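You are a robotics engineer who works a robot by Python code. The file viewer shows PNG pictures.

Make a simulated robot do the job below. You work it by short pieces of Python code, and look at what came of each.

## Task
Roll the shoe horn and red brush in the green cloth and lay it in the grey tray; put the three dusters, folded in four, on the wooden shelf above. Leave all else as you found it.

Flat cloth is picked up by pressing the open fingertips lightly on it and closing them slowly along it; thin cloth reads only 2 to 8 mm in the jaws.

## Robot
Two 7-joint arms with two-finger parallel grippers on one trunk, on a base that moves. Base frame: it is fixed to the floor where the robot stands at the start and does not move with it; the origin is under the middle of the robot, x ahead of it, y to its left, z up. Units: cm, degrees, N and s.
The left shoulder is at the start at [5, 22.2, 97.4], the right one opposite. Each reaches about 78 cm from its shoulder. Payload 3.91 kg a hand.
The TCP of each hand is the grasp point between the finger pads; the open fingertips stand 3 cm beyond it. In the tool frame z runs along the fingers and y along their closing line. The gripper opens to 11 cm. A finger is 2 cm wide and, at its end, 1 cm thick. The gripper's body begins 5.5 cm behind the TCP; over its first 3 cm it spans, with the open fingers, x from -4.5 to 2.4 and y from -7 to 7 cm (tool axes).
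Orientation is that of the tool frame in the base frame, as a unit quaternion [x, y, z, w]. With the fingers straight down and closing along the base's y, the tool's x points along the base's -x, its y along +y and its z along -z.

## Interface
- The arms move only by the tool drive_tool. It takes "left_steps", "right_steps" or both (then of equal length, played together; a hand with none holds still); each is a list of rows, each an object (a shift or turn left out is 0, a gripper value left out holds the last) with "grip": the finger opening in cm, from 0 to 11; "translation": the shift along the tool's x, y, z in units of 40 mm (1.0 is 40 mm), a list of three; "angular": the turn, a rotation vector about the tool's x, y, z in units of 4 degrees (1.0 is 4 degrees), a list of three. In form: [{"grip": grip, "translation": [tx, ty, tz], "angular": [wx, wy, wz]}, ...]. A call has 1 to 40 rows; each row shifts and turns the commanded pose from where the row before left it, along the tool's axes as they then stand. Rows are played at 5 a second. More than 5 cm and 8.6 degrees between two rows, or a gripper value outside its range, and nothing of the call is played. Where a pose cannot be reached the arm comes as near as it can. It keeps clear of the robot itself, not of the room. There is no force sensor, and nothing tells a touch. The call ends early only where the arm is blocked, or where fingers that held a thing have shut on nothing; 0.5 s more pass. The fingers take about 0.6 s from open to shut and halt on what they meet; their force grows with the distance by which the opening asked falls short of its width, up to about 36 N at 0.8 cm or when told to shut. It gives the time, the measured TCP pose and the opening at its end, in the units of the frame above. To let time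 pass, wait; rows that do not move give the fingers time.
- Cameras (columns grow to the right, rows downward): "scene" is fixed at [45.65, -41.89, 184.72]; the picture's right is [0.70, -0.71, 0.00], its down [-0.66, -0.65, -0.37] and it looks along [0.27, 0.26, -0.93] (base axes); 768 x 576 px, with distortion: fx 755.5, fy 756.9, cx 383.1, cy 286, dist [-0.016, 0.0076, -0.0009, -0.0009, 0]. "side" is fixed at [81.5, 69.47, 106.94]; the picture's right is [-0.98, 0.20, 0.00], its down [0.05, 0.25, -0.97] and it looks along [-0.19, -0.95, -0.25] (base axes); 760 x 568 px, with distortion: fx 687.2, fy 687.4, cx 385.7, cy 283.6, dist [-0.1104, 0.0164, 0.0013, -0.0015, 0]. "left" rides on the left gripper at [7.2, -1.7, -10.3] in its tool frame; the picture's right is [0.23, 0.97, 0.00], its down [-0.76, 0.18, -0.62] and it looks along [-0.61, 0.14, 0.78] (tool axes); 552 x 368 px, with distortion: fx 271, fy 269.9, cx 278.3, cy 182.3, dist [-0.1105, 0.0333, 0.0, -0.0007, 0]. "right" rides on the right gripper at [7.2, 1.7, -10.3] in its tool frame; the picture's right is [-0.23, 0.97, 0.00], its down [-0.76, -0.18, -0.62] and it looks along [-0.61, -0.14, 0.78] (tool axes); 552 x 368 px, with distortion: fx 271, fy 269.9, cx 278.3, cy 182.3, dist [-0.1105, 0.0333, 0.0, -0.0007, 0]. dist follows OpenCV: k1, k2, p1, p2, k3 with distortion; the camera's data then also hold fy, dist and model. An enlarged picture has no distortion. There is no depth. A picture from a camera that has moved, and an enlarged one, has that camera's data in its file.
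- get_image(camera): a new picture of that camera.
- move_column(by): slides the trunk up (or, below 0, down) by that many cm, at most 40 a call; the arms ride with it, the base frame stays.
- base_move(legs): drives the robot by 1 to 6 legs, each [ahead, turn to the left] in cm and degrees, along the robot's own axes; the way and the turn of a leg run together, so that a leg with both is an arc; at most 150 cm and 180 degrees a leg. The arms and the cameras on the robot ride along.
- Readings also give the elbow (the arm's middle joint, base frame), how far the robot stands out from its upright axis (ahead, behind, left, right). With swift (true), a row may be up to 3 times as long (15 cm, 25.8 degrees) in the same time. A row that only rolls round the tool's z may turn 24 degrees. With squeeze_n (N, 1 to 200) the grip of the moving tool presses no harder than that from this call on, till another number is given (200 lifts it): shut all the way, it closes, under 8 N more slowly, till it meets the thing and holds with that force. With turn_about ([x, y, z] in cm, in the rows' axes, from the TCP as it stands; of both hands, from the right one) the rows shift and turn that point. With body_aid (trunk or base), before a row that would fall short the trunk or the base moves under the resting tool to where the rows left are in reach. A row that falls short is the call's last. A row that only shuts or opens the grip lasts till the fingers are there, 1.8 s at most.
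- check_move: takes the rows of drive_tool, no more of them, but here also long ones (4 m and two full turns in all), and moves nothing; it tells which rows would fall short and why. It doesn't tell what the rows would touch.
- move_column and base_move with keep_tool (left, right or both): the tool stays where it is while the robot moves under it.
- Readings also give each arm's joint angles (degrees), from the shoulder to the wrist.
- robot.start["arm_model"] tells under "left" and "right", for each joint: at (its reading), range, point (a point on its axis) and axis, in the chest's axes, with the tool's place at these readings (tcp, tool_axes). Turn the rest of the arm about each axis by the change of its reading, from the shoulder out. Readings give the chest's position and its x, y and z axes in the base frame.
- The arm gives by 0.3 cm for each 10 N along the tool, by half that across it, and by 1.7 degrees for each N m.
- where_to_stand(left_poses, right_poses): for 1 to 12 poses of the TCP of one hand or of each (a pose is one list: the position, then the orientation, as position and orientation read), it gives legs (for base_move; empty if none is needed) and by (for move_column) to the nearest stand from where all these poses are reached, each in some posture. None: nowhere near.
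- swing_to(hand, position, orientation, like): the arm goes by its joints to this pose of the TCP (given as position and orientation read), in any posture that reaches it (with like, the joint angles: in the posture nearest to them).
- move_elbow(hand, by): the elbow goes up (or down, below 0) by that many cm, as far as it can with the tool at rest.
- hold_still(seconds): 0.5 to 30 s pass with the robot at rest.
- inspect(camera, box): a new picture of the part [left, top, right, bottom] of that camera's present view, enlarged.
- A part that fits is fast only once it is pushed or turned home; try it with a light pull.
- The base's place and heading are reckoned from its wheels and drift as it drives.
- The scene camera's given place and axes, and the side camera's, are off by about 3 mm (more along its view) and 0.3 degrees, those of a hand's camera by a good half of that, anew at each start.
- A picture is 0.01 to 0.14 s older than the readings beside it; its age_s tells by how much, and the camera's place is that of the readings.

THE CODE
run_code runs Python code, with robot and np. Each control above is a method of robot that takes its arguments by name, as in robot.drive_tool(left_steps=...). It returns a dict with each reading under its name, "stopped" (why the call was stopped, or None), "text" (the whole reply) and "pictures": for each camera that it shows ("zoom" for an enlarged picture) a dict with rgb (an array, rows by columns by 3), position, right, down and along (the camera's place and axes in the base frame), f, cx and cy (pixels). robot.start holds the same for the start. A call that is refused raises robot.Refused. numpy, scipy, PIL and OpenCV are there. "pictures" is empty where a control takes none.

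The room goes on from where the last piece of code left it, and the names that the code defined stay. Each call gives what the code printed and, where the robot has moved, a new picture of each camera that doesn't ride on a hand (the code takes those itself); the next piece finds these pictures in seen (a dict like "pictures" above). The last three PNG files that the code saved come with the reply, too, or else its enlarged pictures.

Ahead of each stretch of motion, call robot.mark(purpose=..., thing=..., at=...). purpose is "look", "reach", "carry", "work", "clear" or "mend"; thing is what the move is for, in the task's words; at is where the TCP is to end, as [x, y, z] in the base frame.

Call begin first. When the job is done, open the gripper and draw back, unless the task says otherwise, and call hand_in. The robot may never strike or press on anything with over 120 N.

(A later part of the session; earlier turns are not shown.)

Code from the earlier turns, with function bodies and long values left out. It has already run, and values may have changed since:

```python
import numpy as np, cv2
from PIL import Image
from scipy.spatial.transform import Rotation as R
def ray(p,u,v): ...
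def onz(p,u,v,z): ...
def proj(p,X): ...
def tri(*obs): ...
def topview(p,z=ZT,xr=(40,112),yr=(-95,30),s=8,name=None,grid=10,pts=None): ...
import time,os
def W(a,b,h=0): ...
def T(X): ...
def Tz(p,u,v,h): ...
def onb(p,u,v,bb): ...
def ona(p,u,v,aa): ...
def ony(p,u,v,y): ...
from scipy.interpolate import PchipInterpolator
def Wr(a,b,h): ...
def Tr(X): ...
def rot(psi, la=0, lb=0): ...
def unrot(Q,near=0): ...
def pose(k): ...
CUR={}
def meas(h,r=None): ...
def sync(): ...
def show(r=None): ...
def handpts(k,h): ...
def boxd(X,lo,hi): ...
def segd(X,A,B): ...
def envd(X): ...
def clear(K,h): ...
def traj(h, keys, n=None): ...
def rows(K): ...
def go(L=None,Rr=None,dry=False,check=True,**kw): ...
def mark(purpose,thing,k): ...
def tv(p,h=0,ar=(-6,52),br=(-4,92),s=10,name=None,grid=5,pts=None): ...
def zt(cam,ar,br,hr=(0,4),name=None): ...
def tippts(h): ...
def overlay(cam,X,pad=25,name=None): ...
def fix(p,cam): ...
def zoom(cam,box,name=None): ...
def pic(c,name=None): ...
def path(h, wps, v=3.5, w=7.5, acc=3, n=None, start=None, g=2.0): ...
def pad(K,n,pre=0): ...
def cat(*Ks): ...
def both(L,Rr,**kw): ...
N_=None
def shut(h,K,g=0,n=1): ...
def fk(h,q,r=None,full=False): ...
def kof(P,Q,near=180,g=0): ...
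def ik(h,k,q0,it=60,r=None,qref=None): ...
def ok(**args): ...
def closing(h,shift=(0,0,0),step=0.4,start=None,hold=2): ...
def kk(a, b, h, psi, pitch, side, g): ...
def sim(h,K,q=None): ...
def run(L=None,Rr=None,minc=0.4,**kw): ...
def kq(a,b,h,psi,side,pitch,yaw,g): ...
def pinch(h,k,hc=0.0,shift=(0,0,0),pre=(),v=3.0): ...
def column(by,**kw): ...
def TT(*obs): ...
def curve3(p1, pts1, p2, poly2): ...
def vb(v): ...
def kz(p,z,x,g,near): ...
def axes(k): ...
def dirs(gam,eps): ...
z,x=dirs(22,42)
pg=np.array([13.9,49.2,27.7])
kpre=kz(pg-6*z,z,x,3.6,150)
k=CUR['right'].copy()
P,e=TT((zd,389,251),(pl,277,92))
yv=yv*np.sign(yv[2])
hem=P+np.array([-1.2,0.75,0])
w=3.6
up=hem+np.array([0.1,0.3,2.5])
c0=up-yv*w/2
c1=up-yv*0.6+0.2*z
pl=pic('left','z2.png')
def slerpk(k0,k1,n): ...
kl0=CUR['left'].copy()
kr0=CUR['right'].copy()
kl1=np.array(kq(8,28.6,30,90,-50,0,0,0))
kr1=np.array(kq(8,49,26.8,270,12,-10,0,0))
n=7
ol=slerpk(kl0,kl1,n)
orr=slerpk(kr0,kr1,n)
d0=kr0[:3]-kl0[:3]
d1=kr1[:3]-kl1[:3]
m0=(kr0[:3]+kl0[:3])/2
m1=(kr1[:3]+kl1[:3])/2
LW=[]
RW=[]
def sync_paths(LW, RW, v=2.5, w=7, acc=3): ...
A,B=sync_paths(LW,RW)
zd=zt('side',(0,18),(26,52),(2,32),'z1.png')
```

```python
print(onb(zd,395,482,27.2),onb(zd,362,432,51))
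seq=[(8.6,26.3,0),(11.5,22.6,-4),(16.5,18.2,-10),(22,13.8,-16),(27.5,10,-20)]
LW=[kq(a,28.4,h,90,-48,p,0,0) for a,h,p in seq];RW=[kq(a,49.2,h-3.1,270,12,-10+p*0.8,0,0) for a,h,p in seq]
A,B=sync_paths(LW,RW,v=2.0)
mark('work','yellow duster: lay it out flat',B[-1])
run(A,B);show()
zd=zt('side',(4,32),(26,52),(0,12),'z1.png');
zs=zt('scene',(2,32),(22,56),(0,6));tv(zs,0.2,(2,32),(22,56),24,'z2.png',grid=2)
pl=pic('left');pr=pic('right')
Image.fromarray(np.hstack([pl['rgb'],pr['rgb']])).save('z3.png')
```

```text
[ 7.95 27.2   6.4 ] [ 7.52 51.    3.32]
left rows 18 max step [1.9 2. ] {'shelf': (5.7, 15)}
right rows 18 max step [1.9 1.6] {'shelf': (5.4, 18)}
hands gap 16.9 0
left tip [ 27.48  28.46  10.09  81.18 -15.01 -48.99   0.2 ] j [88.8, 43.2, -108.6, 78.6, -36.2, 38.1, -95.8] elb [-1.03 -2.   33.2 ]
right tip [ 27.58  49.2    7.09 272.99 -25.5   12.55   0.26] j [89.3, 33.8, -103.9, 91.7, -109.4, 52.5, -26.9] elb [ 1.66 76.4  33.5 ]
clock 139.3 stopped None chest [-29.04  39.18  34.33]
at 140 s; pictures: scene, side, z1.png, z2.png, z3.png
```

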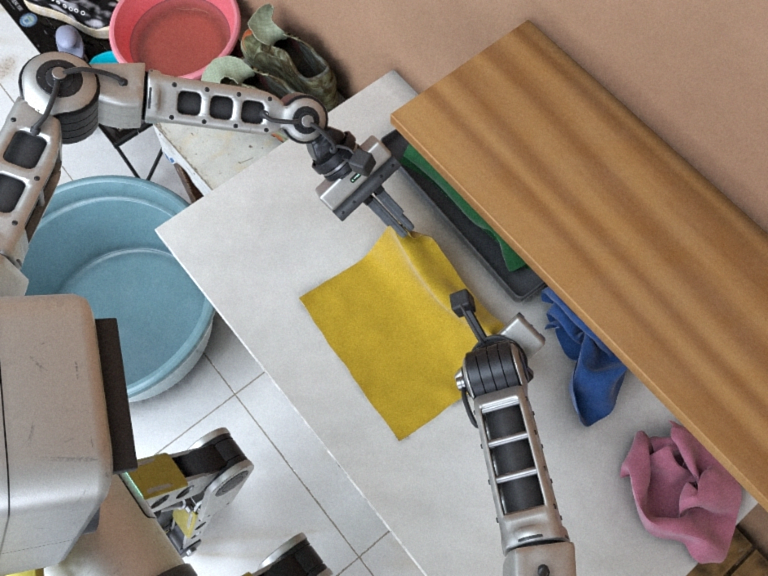

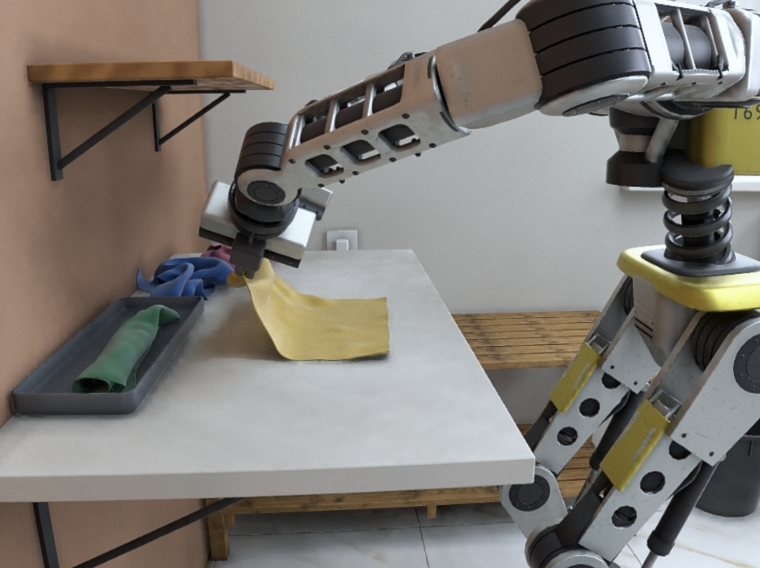

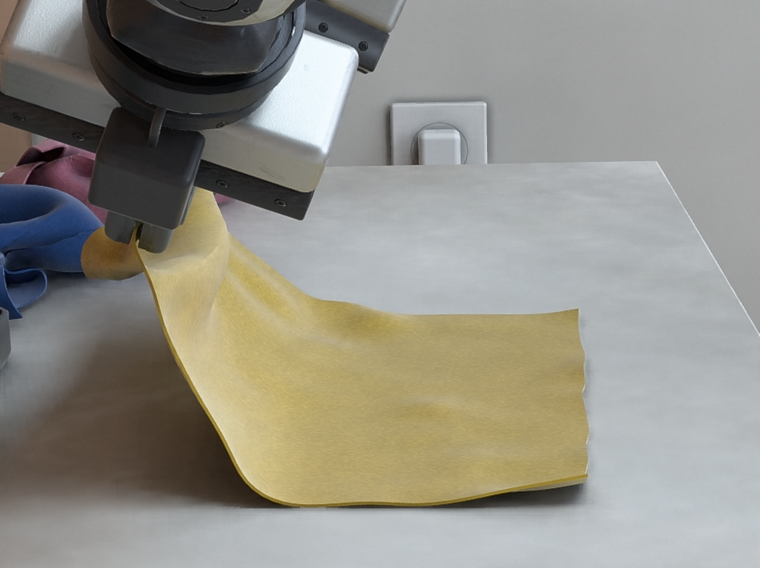

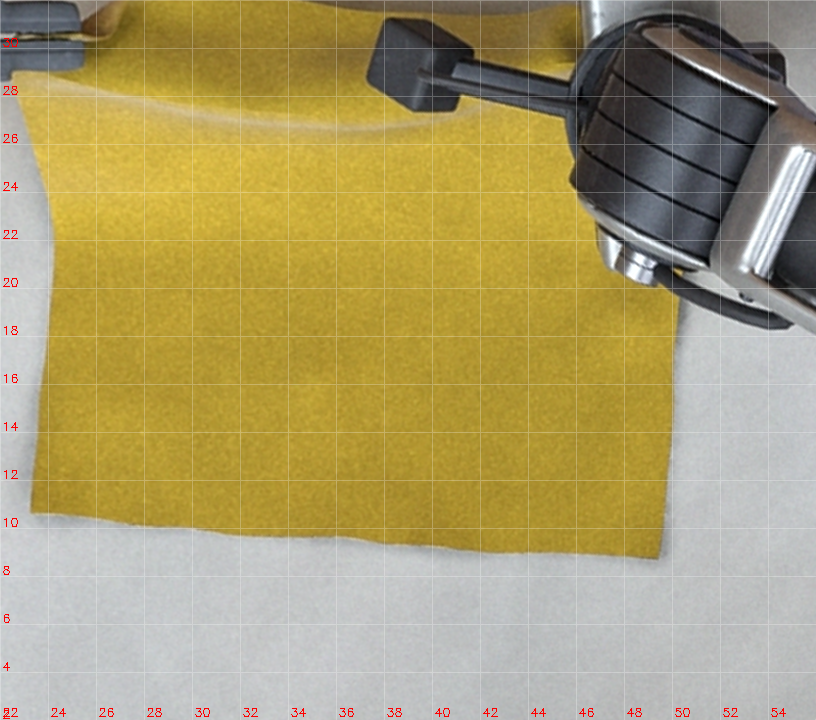

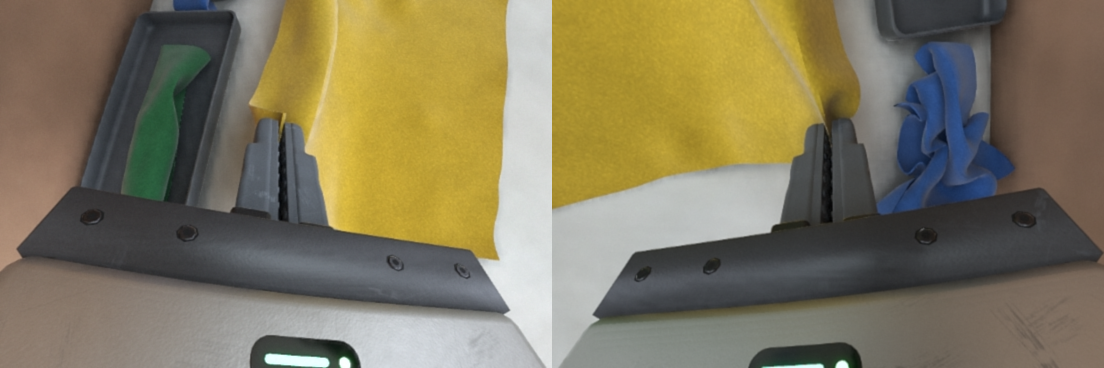

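```python
print(Tz(pl,495,260,0.4))
LW=[kq(22.5,27.4,10.3,90,-45,-28,0,0),kq(16.3,26.4,7.5,90,-40,-40,-3,0),kq(13,26.0,4,90,-36,-48,-4,0),kq(12.1,25.9,2.0,90,-35,-50,-4,0)]
RW=[kq(22.5,49.0,7.2,270,12,-33,0,0),kq(17.8,48.8,5.5,270,12,-42,-3,0),kq(15,48.7,3.3,270,12,-50,-4,0),kq(14.1,48.7,2.0,270,12,-52,-4,0)]
A,B=sync_paths(LW,RW,v=1.7,w=5)
mark('work','yellow duster: fold it in half',B[-1])
run(A,B);show()
zd=zt('side',(4,28),(24,52),(0,6),'z1.png');
zs=zt('scene',(2,32),(20,56),(0,4));tv(zs,0.5,(2,32),(20,56),24,'z2.png',grid=2)
pl=pic('left');pr=pic('right')
Image.fromarray(np.hstack([pl['rgb'],pr['rgb']])).save('z3.png')
```

```text
[10.5  23.47  0.4 ]
left rows 15 max step [1.7 3.1] {'table': (0.9, 15)}
right rows 15 max step [1.6 2.9] {'table': (1.1, 15), 'shelf': (5.4, 0)}
hands gap 15.7 15
CHECK: right hand would fall short: row 11, 12, 13, 15 (row 11: joint 5 at its end (1 is at the shoulder); short by 0.6 cm and 1.0 degrees; another posture of the arm reaches the last pose; with body_aid the robot looks for a place from which the rows are in reach)
Traceback (most recent call last):
  File "code52", line 7, in <module>
    run(A,B);show()
    ~~~^^^^^
  File "code30", line 7, in run
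    if not ok(**{h+'_steps':rows(K)[0] for h,K in Ks.items()}): raise RuntimeError('not in reach')
                                                                ^^^^^^^^^^^^^^^^^^^^^^^^^^^^^^^^^^
RuntimeError: not in reach
at 140 s; pictures: scene, side
```

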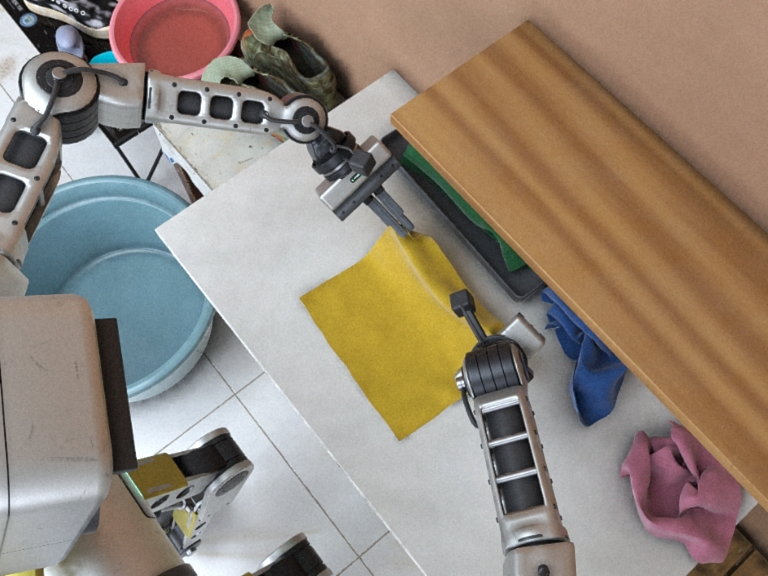

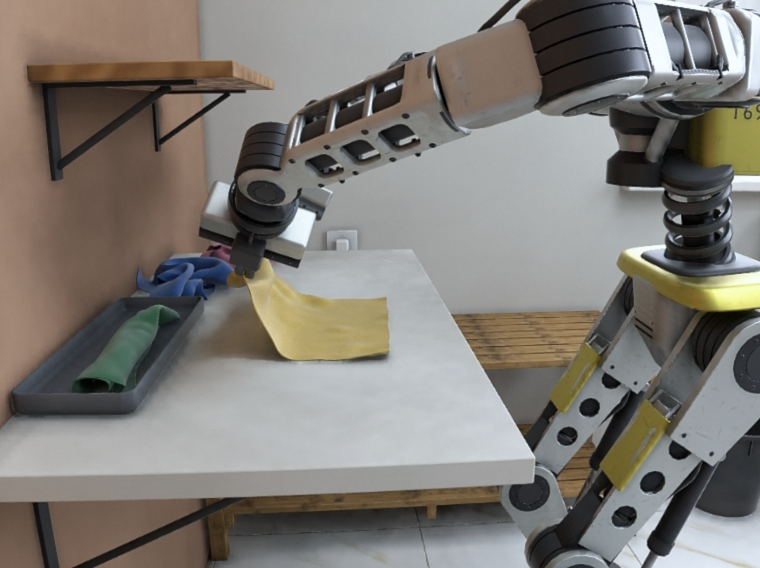

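```python
RW=[kq(22.5,49.0,7.2,270,10,-31,0,0),kq(17.8,48.8,5.5,270,8,-37,-3,0),kq(15,48.7,3.3,270,6,-42,-4,0),kq(14.0,48.7,1.9,270,5,-44,-4,0)]
LW[-1]=kq(12.0,25.9,2.0,90,-35,-50,-4,0)
A,B=sync_paths(LW,RW,v=1.7,w=5)
mark('work','yellow duster: fold it in half',B[-1])
run(A,B);show()
zd=zt('side',(4,28),(24,52),(0,6),'z1.png');
zs=zt('scene',(2,32),(20,56),(0,4));tv(zs,0.5,(2,32),(20,56),24,'z2.png',grid=2)
pl=pic('left');pr=pic('right')
Image.fromarray(np.hstack([pl['rgb'],pr['rgb']])).save('z3.png')
```

```text
left rows 15 max step [1.8 3.1] {'table': (0.9, 15)}
right rows 15 max step [1.6 1.9] {'table': (1.1, 15), 'shelf': (5.4, 0)}
hands gap 14.5 15
left tip [ 11.98  26.05   2.02  68.97 -39.77 -42.6    0.2 ] j [87.6, 60.7, -136.8, 122.9, -41.0, -23.4, -129.8] elb [-8.29 -8.31 32.3 ]
right tip [ 14.07  48.68   2.07 268.   -44.33   2.57   0.26] j [77.2, 33.7, -114.8, 124.9, -163.4, 80.1, 22.0] elb [ 0.77 76.51 27.9 ]
clock 143.3 stopped None chest [-29.05  39.18  34.45]
at 143 s; pictures: scene, side, z1.png, z2.png, z3.png
```

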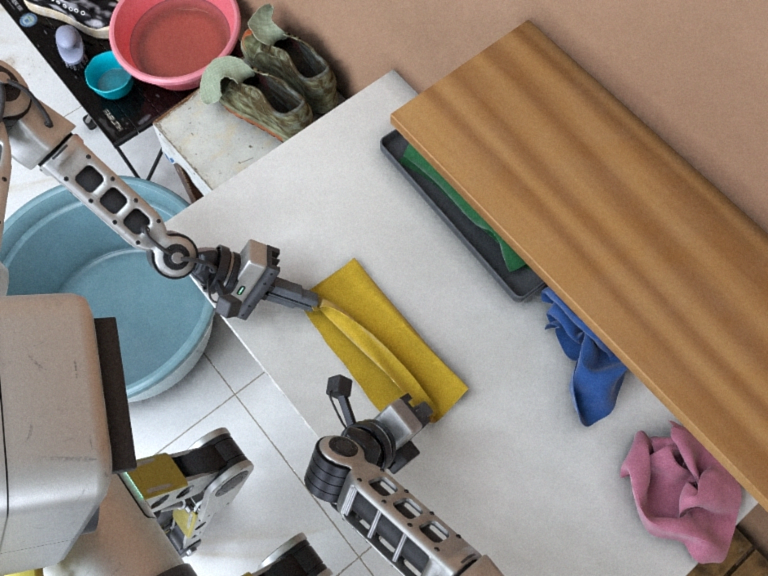

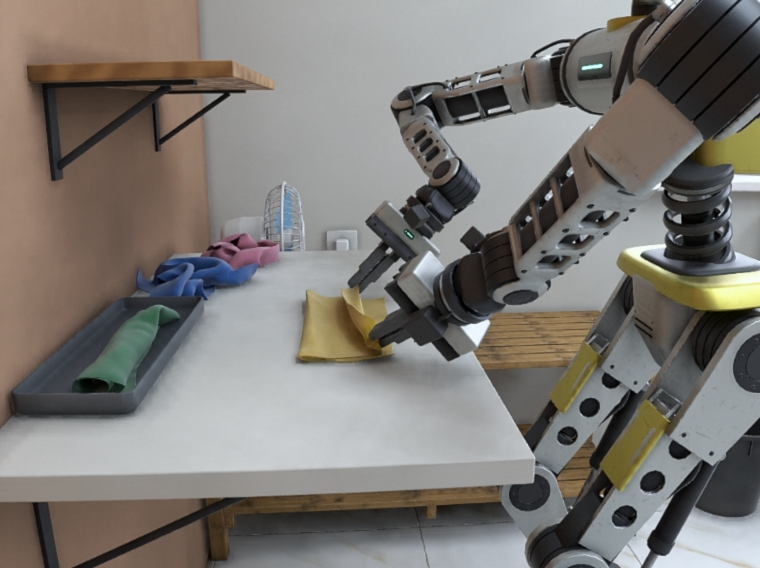

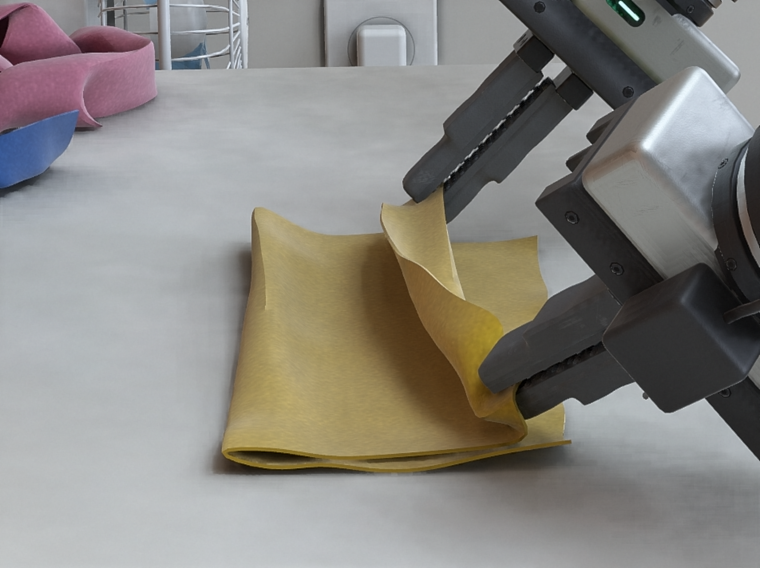

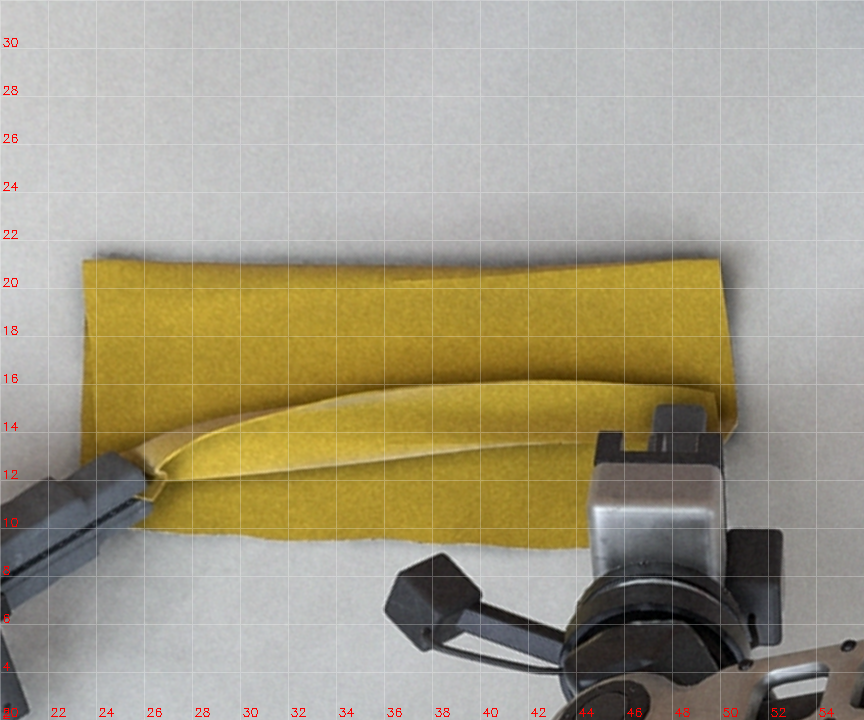

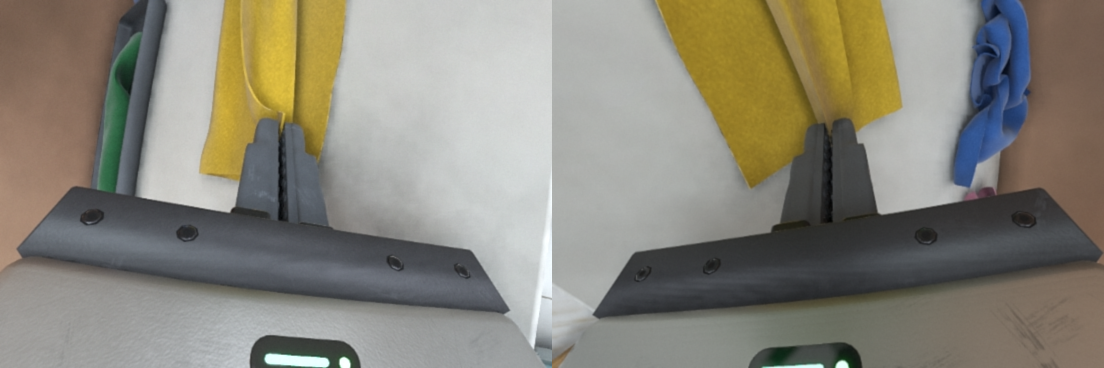

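```python
LW=[kq(16,26.2,7,90,-35,-47,-4,0),kq(21,26.5,10.6,90,-35,-44,-4,0),kq(25.5,26.6,10.6,90,-35,-42,-4,0)]
RW=[kq(16.5,48.7,5.5,270,6,-41,-4,0),kq(20,48.8,8,270,7,-38,-4,0),kq(23.3,48.9,8.3,270,8,-36,-4,0)]
A,B=sync_paths(LW,RW,v=2.2,w=5,acc=2)
sv=dict(CUR);CUR['left']=A[-1];CUR['right']=B[-1]
LW=[kq(20.8,26.3,8.8,90,-35,-44,-4,0),kq(17,26.0,5.6,90,-35,-47,-4,0),kq(14.9,25.9,2.0,90,-35,-50,-4,0)]
RW=[kq(20,48.8,7,270,7,-38,-4,0),kq(16.6,48.7,4.8,270,6,-41,-4,0),kq(14.6,48.7,1.9,270,5,-43,-4,0)]
A2,B2=sync_paths(LW,RW,v=1.7,w=5,acc=2);CUR.update(sv)
mark('mend','yellow duster: even up the fold',B2[-1])
run(cat(A,A2),cat(B,B2));show()
zd=zt('side',(4,28),(24,52),(0,6),'z1.png');
zs=zt('scene',(2,32),(20,56),(0,4));tv(zs,0.5,(2,32),(20,56),24,'z2.png',grid=2)
```

```text
left rows 21 max step [2.3 1.1] {'table': (0.9, 21)}
right rows 21 max step [1.6 1.1] {'table': (1.1, 0)}
hands gap 14.0 21
left tip [ 14.84  26.07   2.05  68.86 -39.81 -42.74   0.2 ] j [80.1, 61.3, -124.6, 117.7, -33.0, -17.1, -138.6] elb [-8.59 -8.28 30.7 ]
right tip [ 14.67  48.7    2.03 268.3  -43.13   2.89   0.26] j [77.9, 34.1, -114.2, 123.7, -161.3, 77.8, 20.5] elb [ 0.79 76.7  28.3 ]
clock 148.0 stopped None chest [-29.05  39.18  34.49]
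at 148 s; pictures: scene, side, z1.png, z2.png
```

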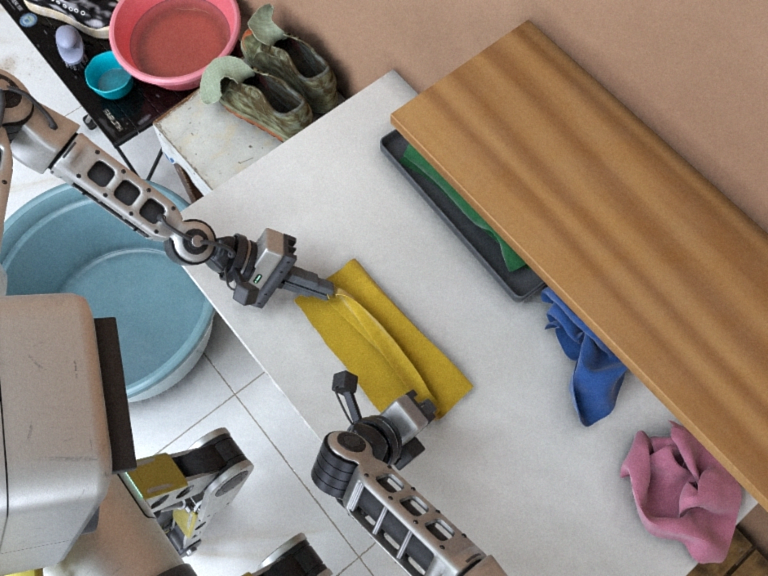

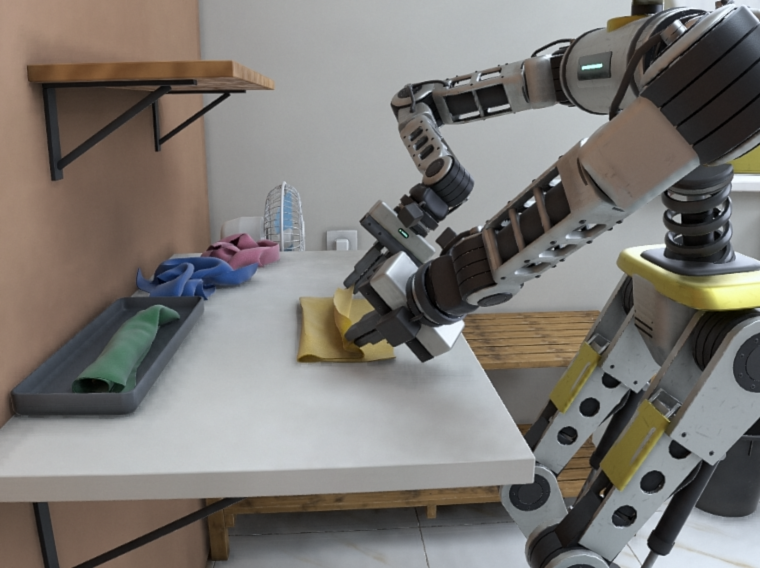

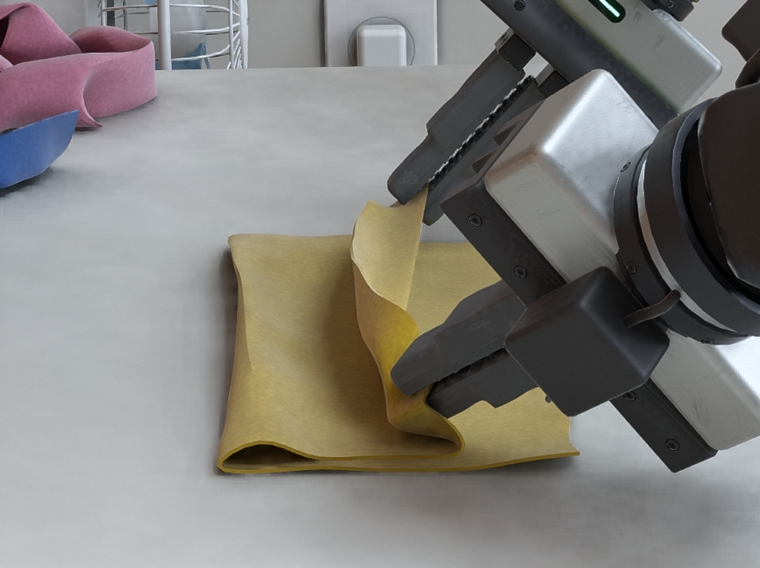

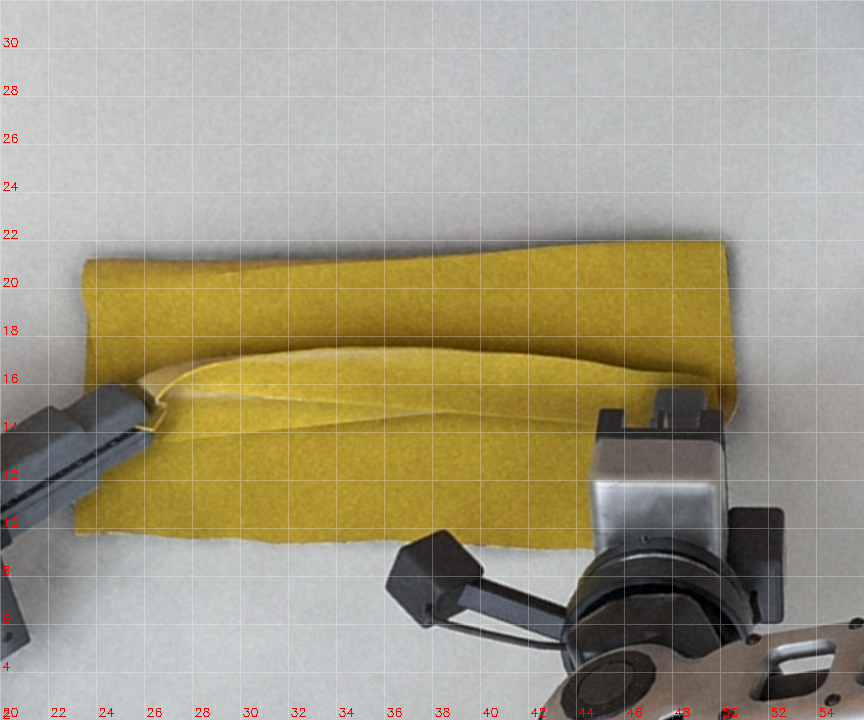

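```python
A,B=sync_paths([kq(12.6,25.9,1.8,90,-35,-48,-4,0)],[kq(13.9,48.7,1.7,270,5,-42,-4,0)],v=1.0,acc=1.5)
A2,B2=both([(N_,N_,1.9,N_,N_,N_,1.8)],[(N_,N_,1.8,N_,N_,N_,1.8)],g=0.9,acc=1,sl=A[-1],sr=B[-1])
A3,B3=both([kq(10.3,24.3,2.4,90,-35,-42,-4,1.8)+(1.2,),kq(8,20,6,90,-35,-25,0,3),kq(8,14,12,90,-35,-10,10,4)],
           [kq(11,48.7,1.8,270,5,-34,-4,1.8)+(1.2,),kq(8.3,48.7,3,270,5,-25,-6,2.5),kq(9,45,8,270,0,-15,-45,4.5),kq(13,38.5,7,270,0,-5,-85,5.5)],v=2.3,w=6.5,sl=A2[-1],sr=B2[-1])
mark('clear','yellow duster',B3[-1])
run(cat(A,A2,A3),cat(B,B2,B3));show()
zd=zt('side',(4,28),(24,52),(0,6),'z1.png');
zs=zt('scene',(2,32),(20,56),(0,4));tv(zs,0.5,(2,32),(20,56),24,'z2.png',grid=2)
pl=pic('left');pr=pic('right')
Image.fromarray(np.hstack([pl['rgb'],pr['rgb']])).save('z3.png')
```

```text
left rows 28 max step [1.3 3.8] {'table': (0.1, 7)}
right rows 28 max step [2.1 6.8] {'table': (0.5, 9)}
hands gap 14.0 0
CHECK: left hand would fall short: row 17, 18, 19, 20, 21, 22, 23, 24, 25, 26, 27 (row 17: joint 3, 7 at its end (1 is at the shoulder); short by 1.5 cm and 4.0 degrees; another posture of the arm reaches the last pose; with body_aid the robot looks for a place from which the rows are in reach)
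Traceback (most recent call last):
  File "code55", line 7, in <module>
    run(cat(A,A2,A3),cat(B,B2,B3));show()
    ~~~^^^^^^^^^^^^^^^^^^^^^^^^^^^
  File "code30", line 7, in run
    if not ok(**{h+'_steps':rows(K)[0] for h,K in Ks.items()}): raise RuntimeError('not in reach')
                                                                ^^^^^^^^^^^^^^^^^^^^^^^^^^^^^^^^^^
RuntimeError: not in reach
at 148 s; pictures: scene, side
```

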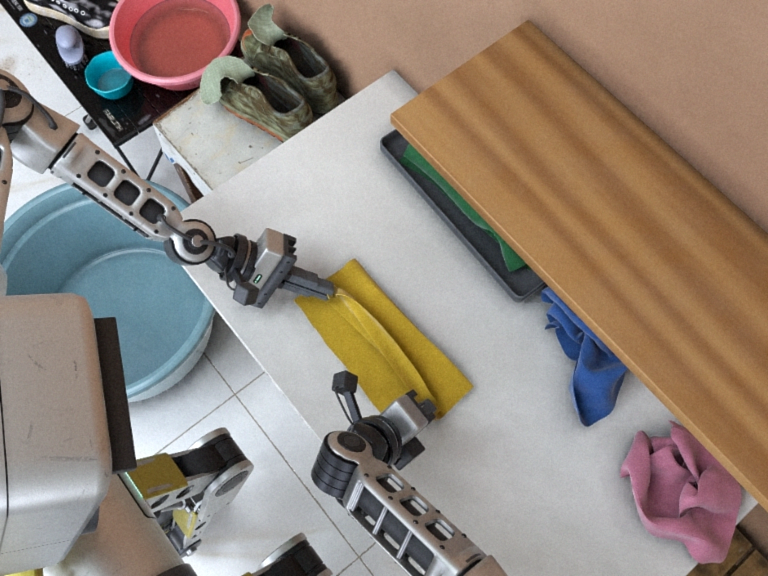

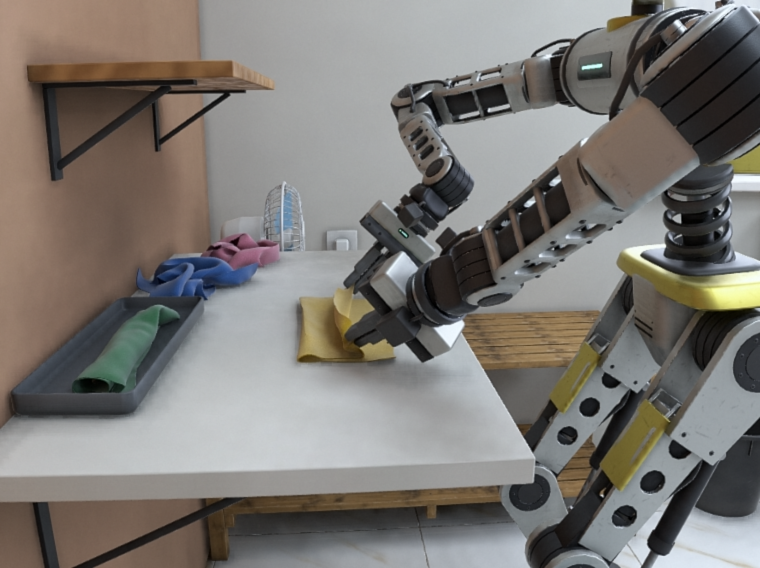

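```python
q=sim('left',cat(A,A2))[-1][:7];print(q)
for c in [[kq(10.6,23.6,2.8,90,-38,-45,-4,1.8),kq(11,19,7,90,-48,-38,-4,3),kq(14,15,13,90,-48,-22,0,4)],
          [kq(10.6,23.6,2.8,90,-38,-45,-4,1.8),kq(12,20,7,90,-42,-35,-4,3),kq(17,16,13,90,-40,-15,0,4)],
          [kq(10.6,23.6,2.8,90,-40,-45,-4,1.8),kq(10,19,8,90,-55,-35,-4,3),kq(12,16,14,90,-55,-15,0,4)],
          [kq(10.8,23.6,3.0,90,-38,-45,0,1.8),kq(13,19,8,90,-45,-35,8,3),kq(16,15,14,90,-45,-15,15,4)]]:
    K=path('left',c,start=A2[-1],v=2.3,w=6.5); s=sim('left',K,q); print(s[::2,[2,4,5,6,7]].round().tolist()); print(ok(left_steps=rows(cat(A,A2,K))[0]))
```

```text
[  82.65   62.72 -128.84  121.76  -29.77  -19.2  -140.98]
[[-129.0, -30.0, -19.0, -141.0, 0.0], [-129.0, -31.0, -15.0, -141.0, 0.0], [-124.0, -32.0, 3.0, -139.0, 0.0], [-119.0, -30.0, 24.0, -135.0, 0.0], [-120.0, -36.0, 36.0, -118.0, 0.0], [-120.0, -40.0, 44.0, -104.0, 0.0]]
True
[[-129.0, -30.0, -19.0, -141.0, 0.0], [-129.0, -32.0, -15.0, -141.0, 0.0], [-135.0, -27.0, -2.0, -141.0, 0.0], [-147.0, -33.0, 13.0, -124.0, 0.0], [-147.0, -36.0, 27.0, -110.0, 0.0], [-147.0, -33.0, 37.0, -100.0, 0.0], [-147.0, -32.0, 40.0, -97.0, 0.0]]
True
[[-129.0, -30.0, -19.0, -141.0, 0.0], [-127.0, -33.0, -13.0, -140.0, 0.0], [-106.0, -34.0, 10.0, -138.0, 0.0], [-98.0, -26.0, 32.0, -139.0, 0.0], [-97.0, -32.0, 45.0, -120.0, 0.0], [-96.0, -36.0, 52.0, -102.0, 0.0]]
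True
[[-129.0, -30.0, -19.0, -141.0, 0.0], [-130.0, -30.0, -18.0, -141.0, 0.0], [-135.0, -24.0, -10.0, -142.0, 0.0], [-147.0, -15.0, 0.0, -139.0, 5.0], [-141.0, -58.0, 18.0, -86.0, 0.0], [-140.0, -53.0, 31.0, -77.0, 0.0], [-139.0, -51.0, 35.0, -74.0, 0.0]]
CHECK: left hand would fall short: row 13, 14, 15, 16, 17, 18 (row 13: joint 3 at its end (1 is at the shoulder); short by 0.8 cm and 1.0 degrees; another posture of the arm reaches the last pose; with body_aid the robot looks for a place from which the rows are in reach)
False
at 148 s; pictures: scene, side
```

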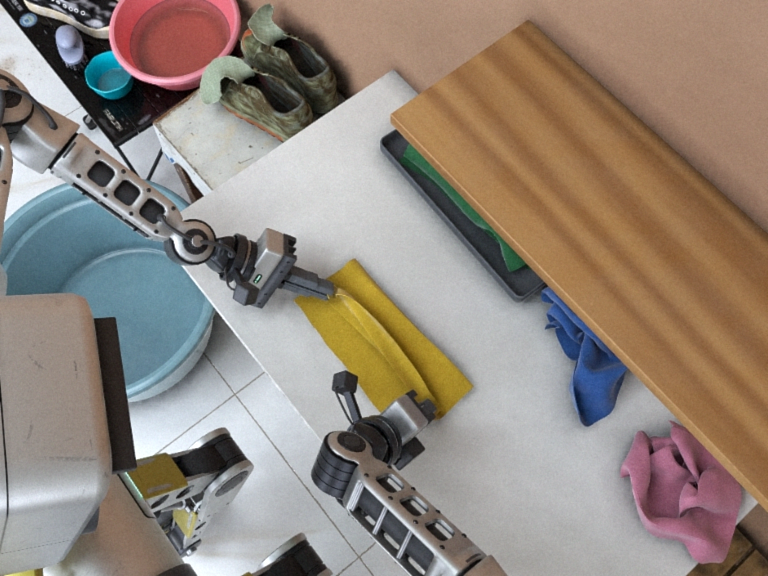

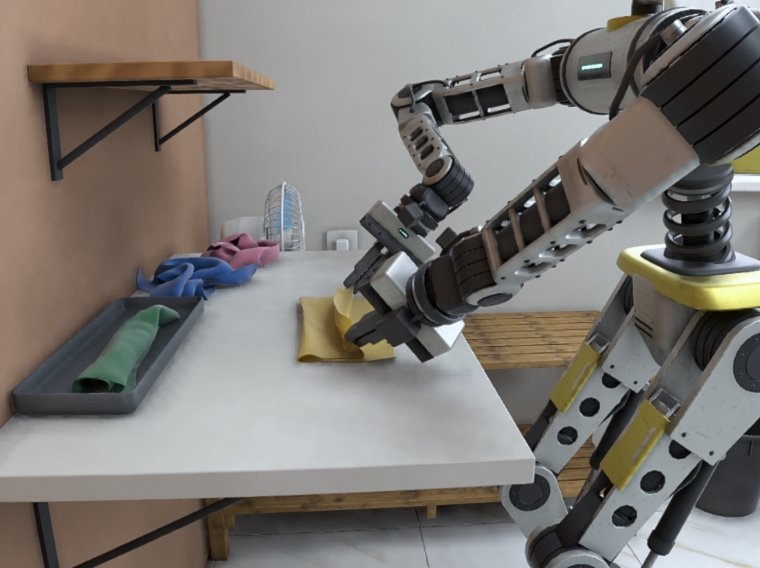

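```python
A3,B3=both([kq(10.6,23.6,2.8,90,-38,-45,-4,1.8)+(1.2,),kq(11,19,7,90,-48,-38,-4,3),kq(14,15,13,90,-48,-22,0,4)],
           [kq(11,48.7,1.8,270,5,-34,-4,1.8)+(1.2,),kq(8.3,48.7,3,270,5,-25,-6,2.5),kq(9,47,9,270,0,-15,-40,4.5)],v=2.3,w=6.5,sl=A2[-1],sr=B2[-1])
mark('clear','yellow duster',B3[-1])
run(cat(A,A2,A3),cat(B,B2,B3));show()
zd=zt('side',(4,28),(24,52),(0,6),'z1.png');
zs=zt('scene',(2,32),(20,56),(0,4));pl=pic('left');pr=pic('right')
Image.fromarray(np.hstack([tv(zs,0.5,(4,28),(20,54),22,grid=2),tv(pr,0.5,(4,28),(20,54),22,grid=2)])).save('z2.png')
Image.fromarray(np.hstack([pl['rgb'],pr['rgb']])).save('z3.png')
```

```text
left rows 20 max step [2.3 4.5] {'table': (0.1, 7)}
right rows 20 max step [2.2 7.2] {'table': (0.5, 9)}
hands gap 14.0 0
left tip [ 14.08  15.07  12.98  80.14 -16.51 -49.14   3.85] j [97.8, 80.2, -114.0, 106.7, -42.0, 44.9, -101.3] elb [-17.07 -12.04  34.6 ]
right tip [  9.11  47.04   9.14 229.95 -11.59  -9.69   4.47] j [86.8, 24.7, -94.9, 116.4, -106.6, 95.8, 41.9] elb [ 3.69 72.15 32.7 ]
clock 152.6 stopped None chest [-29.05  39.17  34.45]
at 153 s; pictures: scene, side, z1.png, z2.png, z3.png
```

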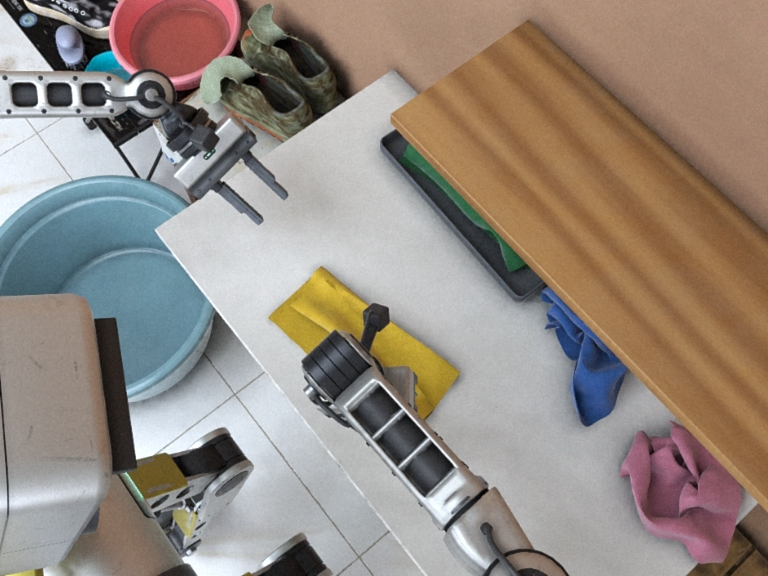

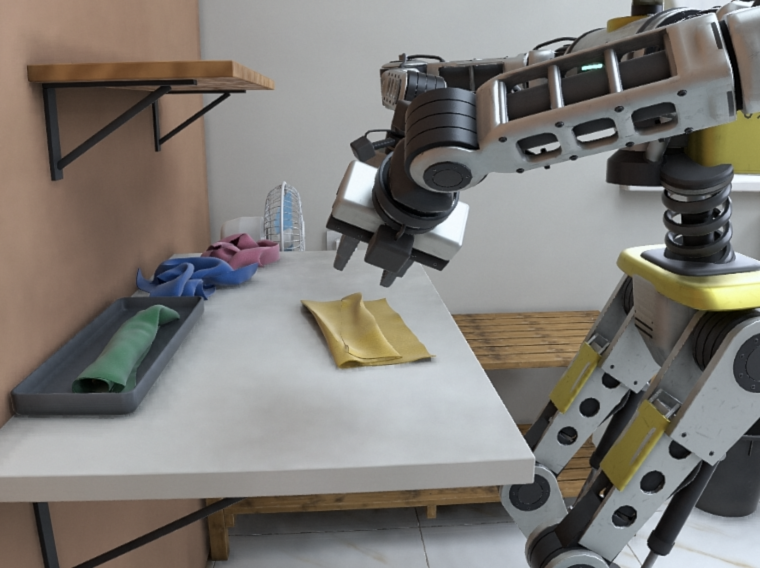

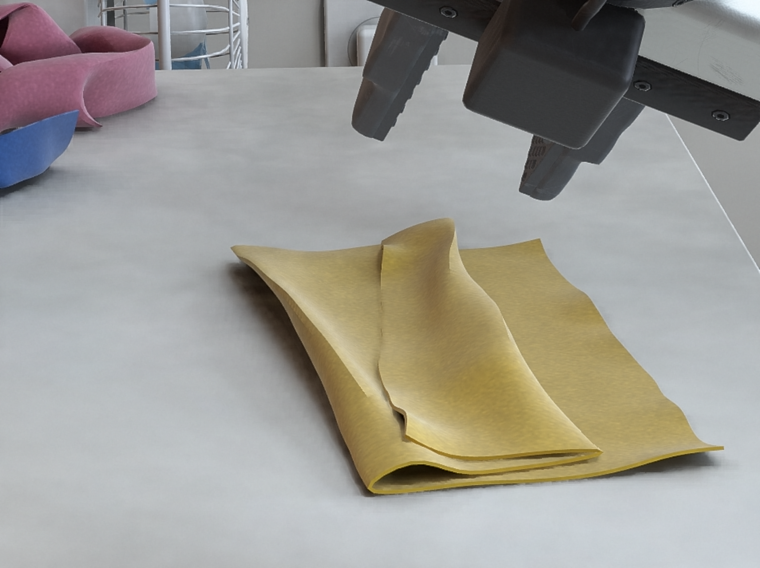

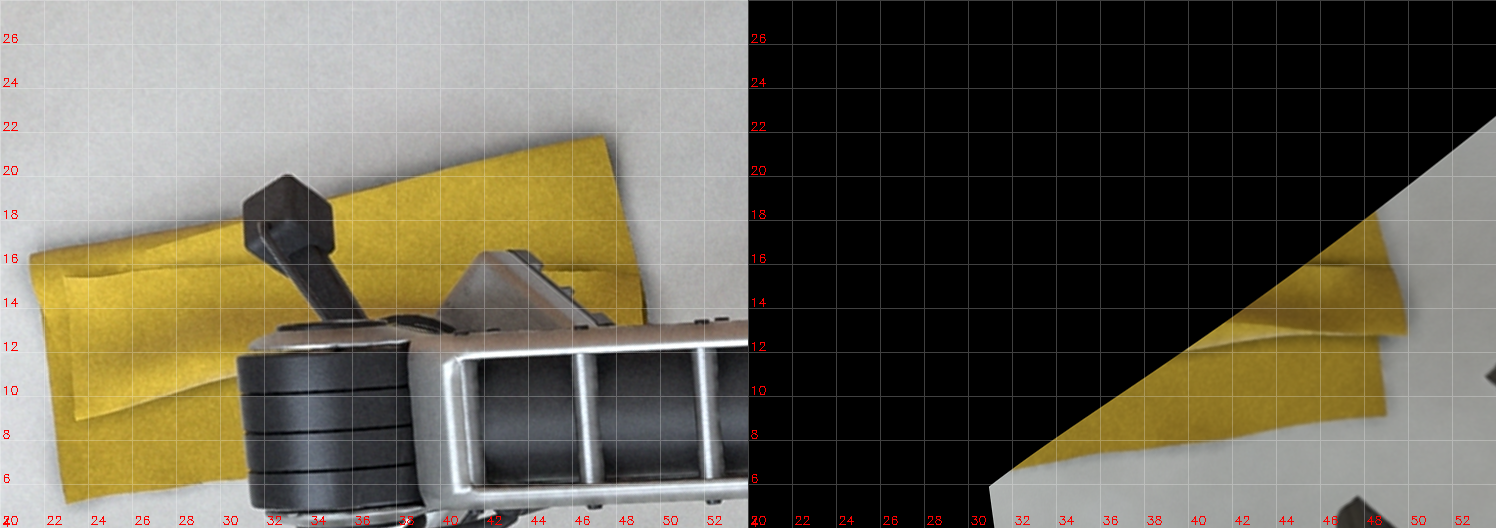

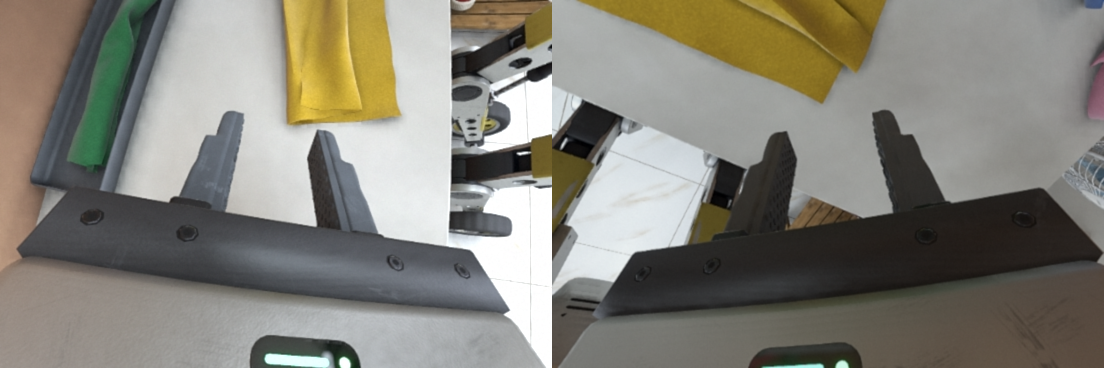

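```python
cl=Tz(pl,400,117,0.4)[:2];cr=Tz(pr,271,102,0.2)[:2];print(cl,cr)
def corner_pinches(cl,cr,w=4.4,ov=0.7,inn=1.4):
    e=(cr-cl)/np.linalg.norm(cr-cl);nn=np.array([e[1],-e[0]]);yaw=np.degrees(np.arctan2(e[0],e[1]))
    return cl+(ov+w/2)*e+inn*nn,cr-(ov+w/2)*e+inn*nn,e,nn,yaw
pL,pR,e,nn,yaw=corner_pinches(cl,cr);print(pL,pR,yaw)
A,B=both([(10,20,8,140,-8,-22,4.4),(*pL,2.2,180+yaw,0,0,4.4)],[(*pR,2.2,180+yaw,0,0,4.4)],w=7.5)
mark('mend','yellow duster: take the two bottom corners',[*pR,0,180+yaw])
run(A,B);show()
pl=pic('left');pr=pic('right')
Image.fromarray(np.hstack([pl['rgb'],pr['rgb']])).save('z3.png')
Image.fromarray(np.hstack([tv(pl,0.3,(2,18),(18,36),32,grid=2,pts=[pL]),tv(pr,0.3,(2,18),(36,54),32,grid=2,pts=[pR])])).save('z2.png')
```

```text
[ 5.37 22.95] [ 9.24 49.14]
[ 7.18 25.62] [10.2  46.06] 8.41007748487926
left rows 19 max step [1.3 7.5] {'table': (2.2, 19)}
right rows 19 max step [0.4 2.8] {'table': (2.2, 19)}
hands gap 10.1 19
left tip [  7.2   25.66   2.15 188.33   0.     0.     4.44] j [100.2, 35.8, -123.3, 117.1, -95.1, 62.0, 88.6] elb [ 1.02  0.99 37.8 ]
right tip [ 10.4   46.14   2.28 188.45  -0.16  -0.33   4.47] j [74.6, 27.7, -91.3, 104.4, -105.5, 85.5, 68.9] elb [ 2.14 73.53 27.2 ]
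clock 156.9 stopped None chest [-29.04  39.18  34.45]
at 157 s; pictures: scene, side, z3.png, z2.png
```

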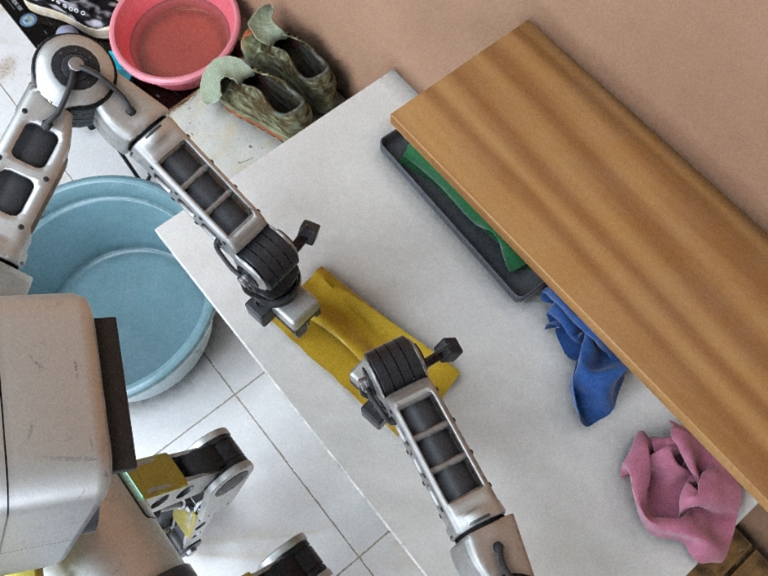

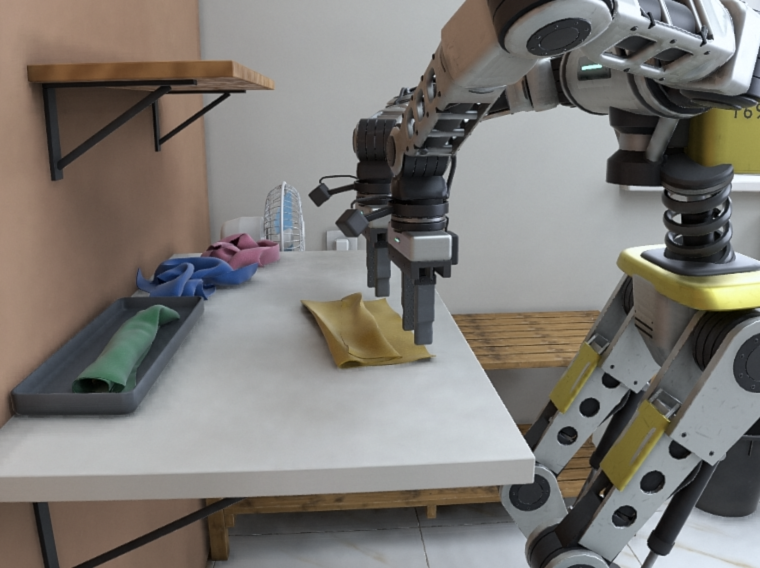

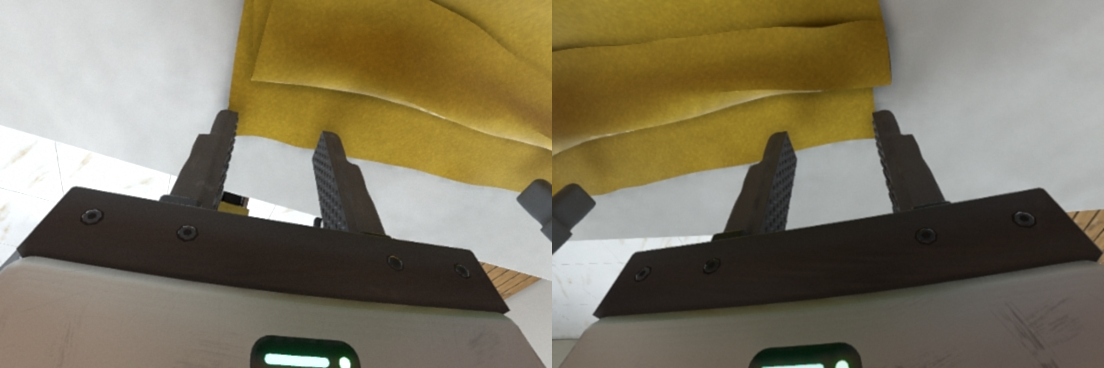

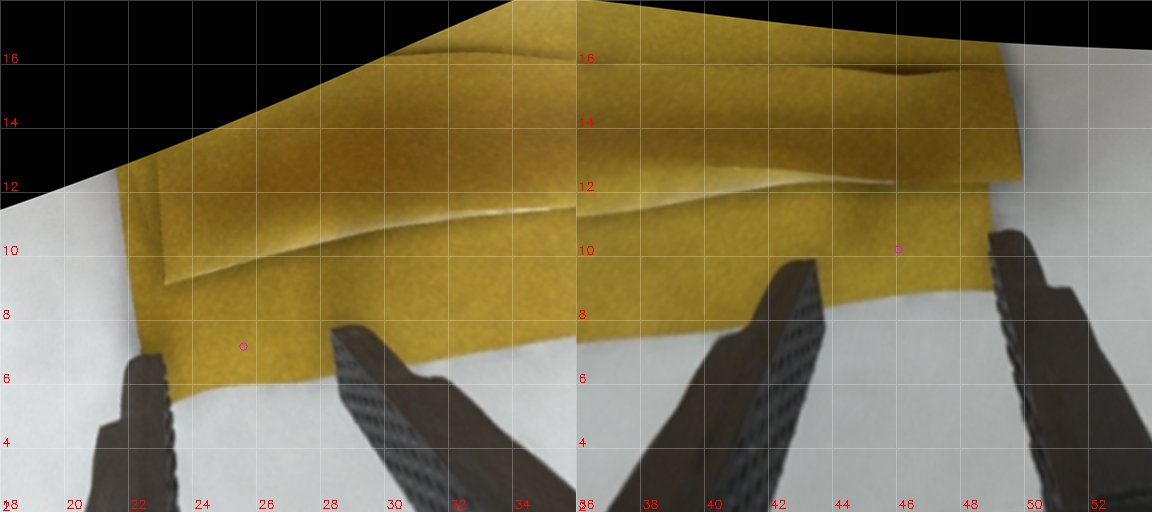

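```python
sh=np.array([e[0],e[1],0])*2.0
A=pinch('left',(7.2,25.35,0,180+yaw,0,0,4.4),hc=-0.05,shift=sh)
B=pinch('right',(10.15,46.1,0,180+yaw,0,0,4.4),hc=-0.05,shift=-sh)
n=max(len(A),len(B))-1
run(pad(A,n),pad(B,n));show()
pl=pic('left');pr=pic('right')
Image.fromarray(np.hstack([pl['rgb'],pr['rgb']])).save('z3.png')
```

```text
left rows 19 max step [1. 0.] {'table': (-0.0, 19)}
right rows 19 max step [1. 0.] {'table': (-0.0, 19)}
hands gap 6.4 17
left tip [  7.58  27.38   0.16 188.22  -0.21   0.14   0.26] j [96.5, 31.6, -122.8, 113.5, -97.1, 61.1, 90.6] elb [ 2.24  2.86 36.4 ]
right tip [  9.98  44.21   0.2  188.22  -0.36  -0.07   0.26] j [72.3, 24.2, -92.6, 101.9, -108.3, 83.9, 70.7] elb [ 2.45 71.88 25.9 ]
clock 161.2 stopped None chest [-29.09  39.19  34.46]
at 161 s; pictures: scene, side, z3.png
```

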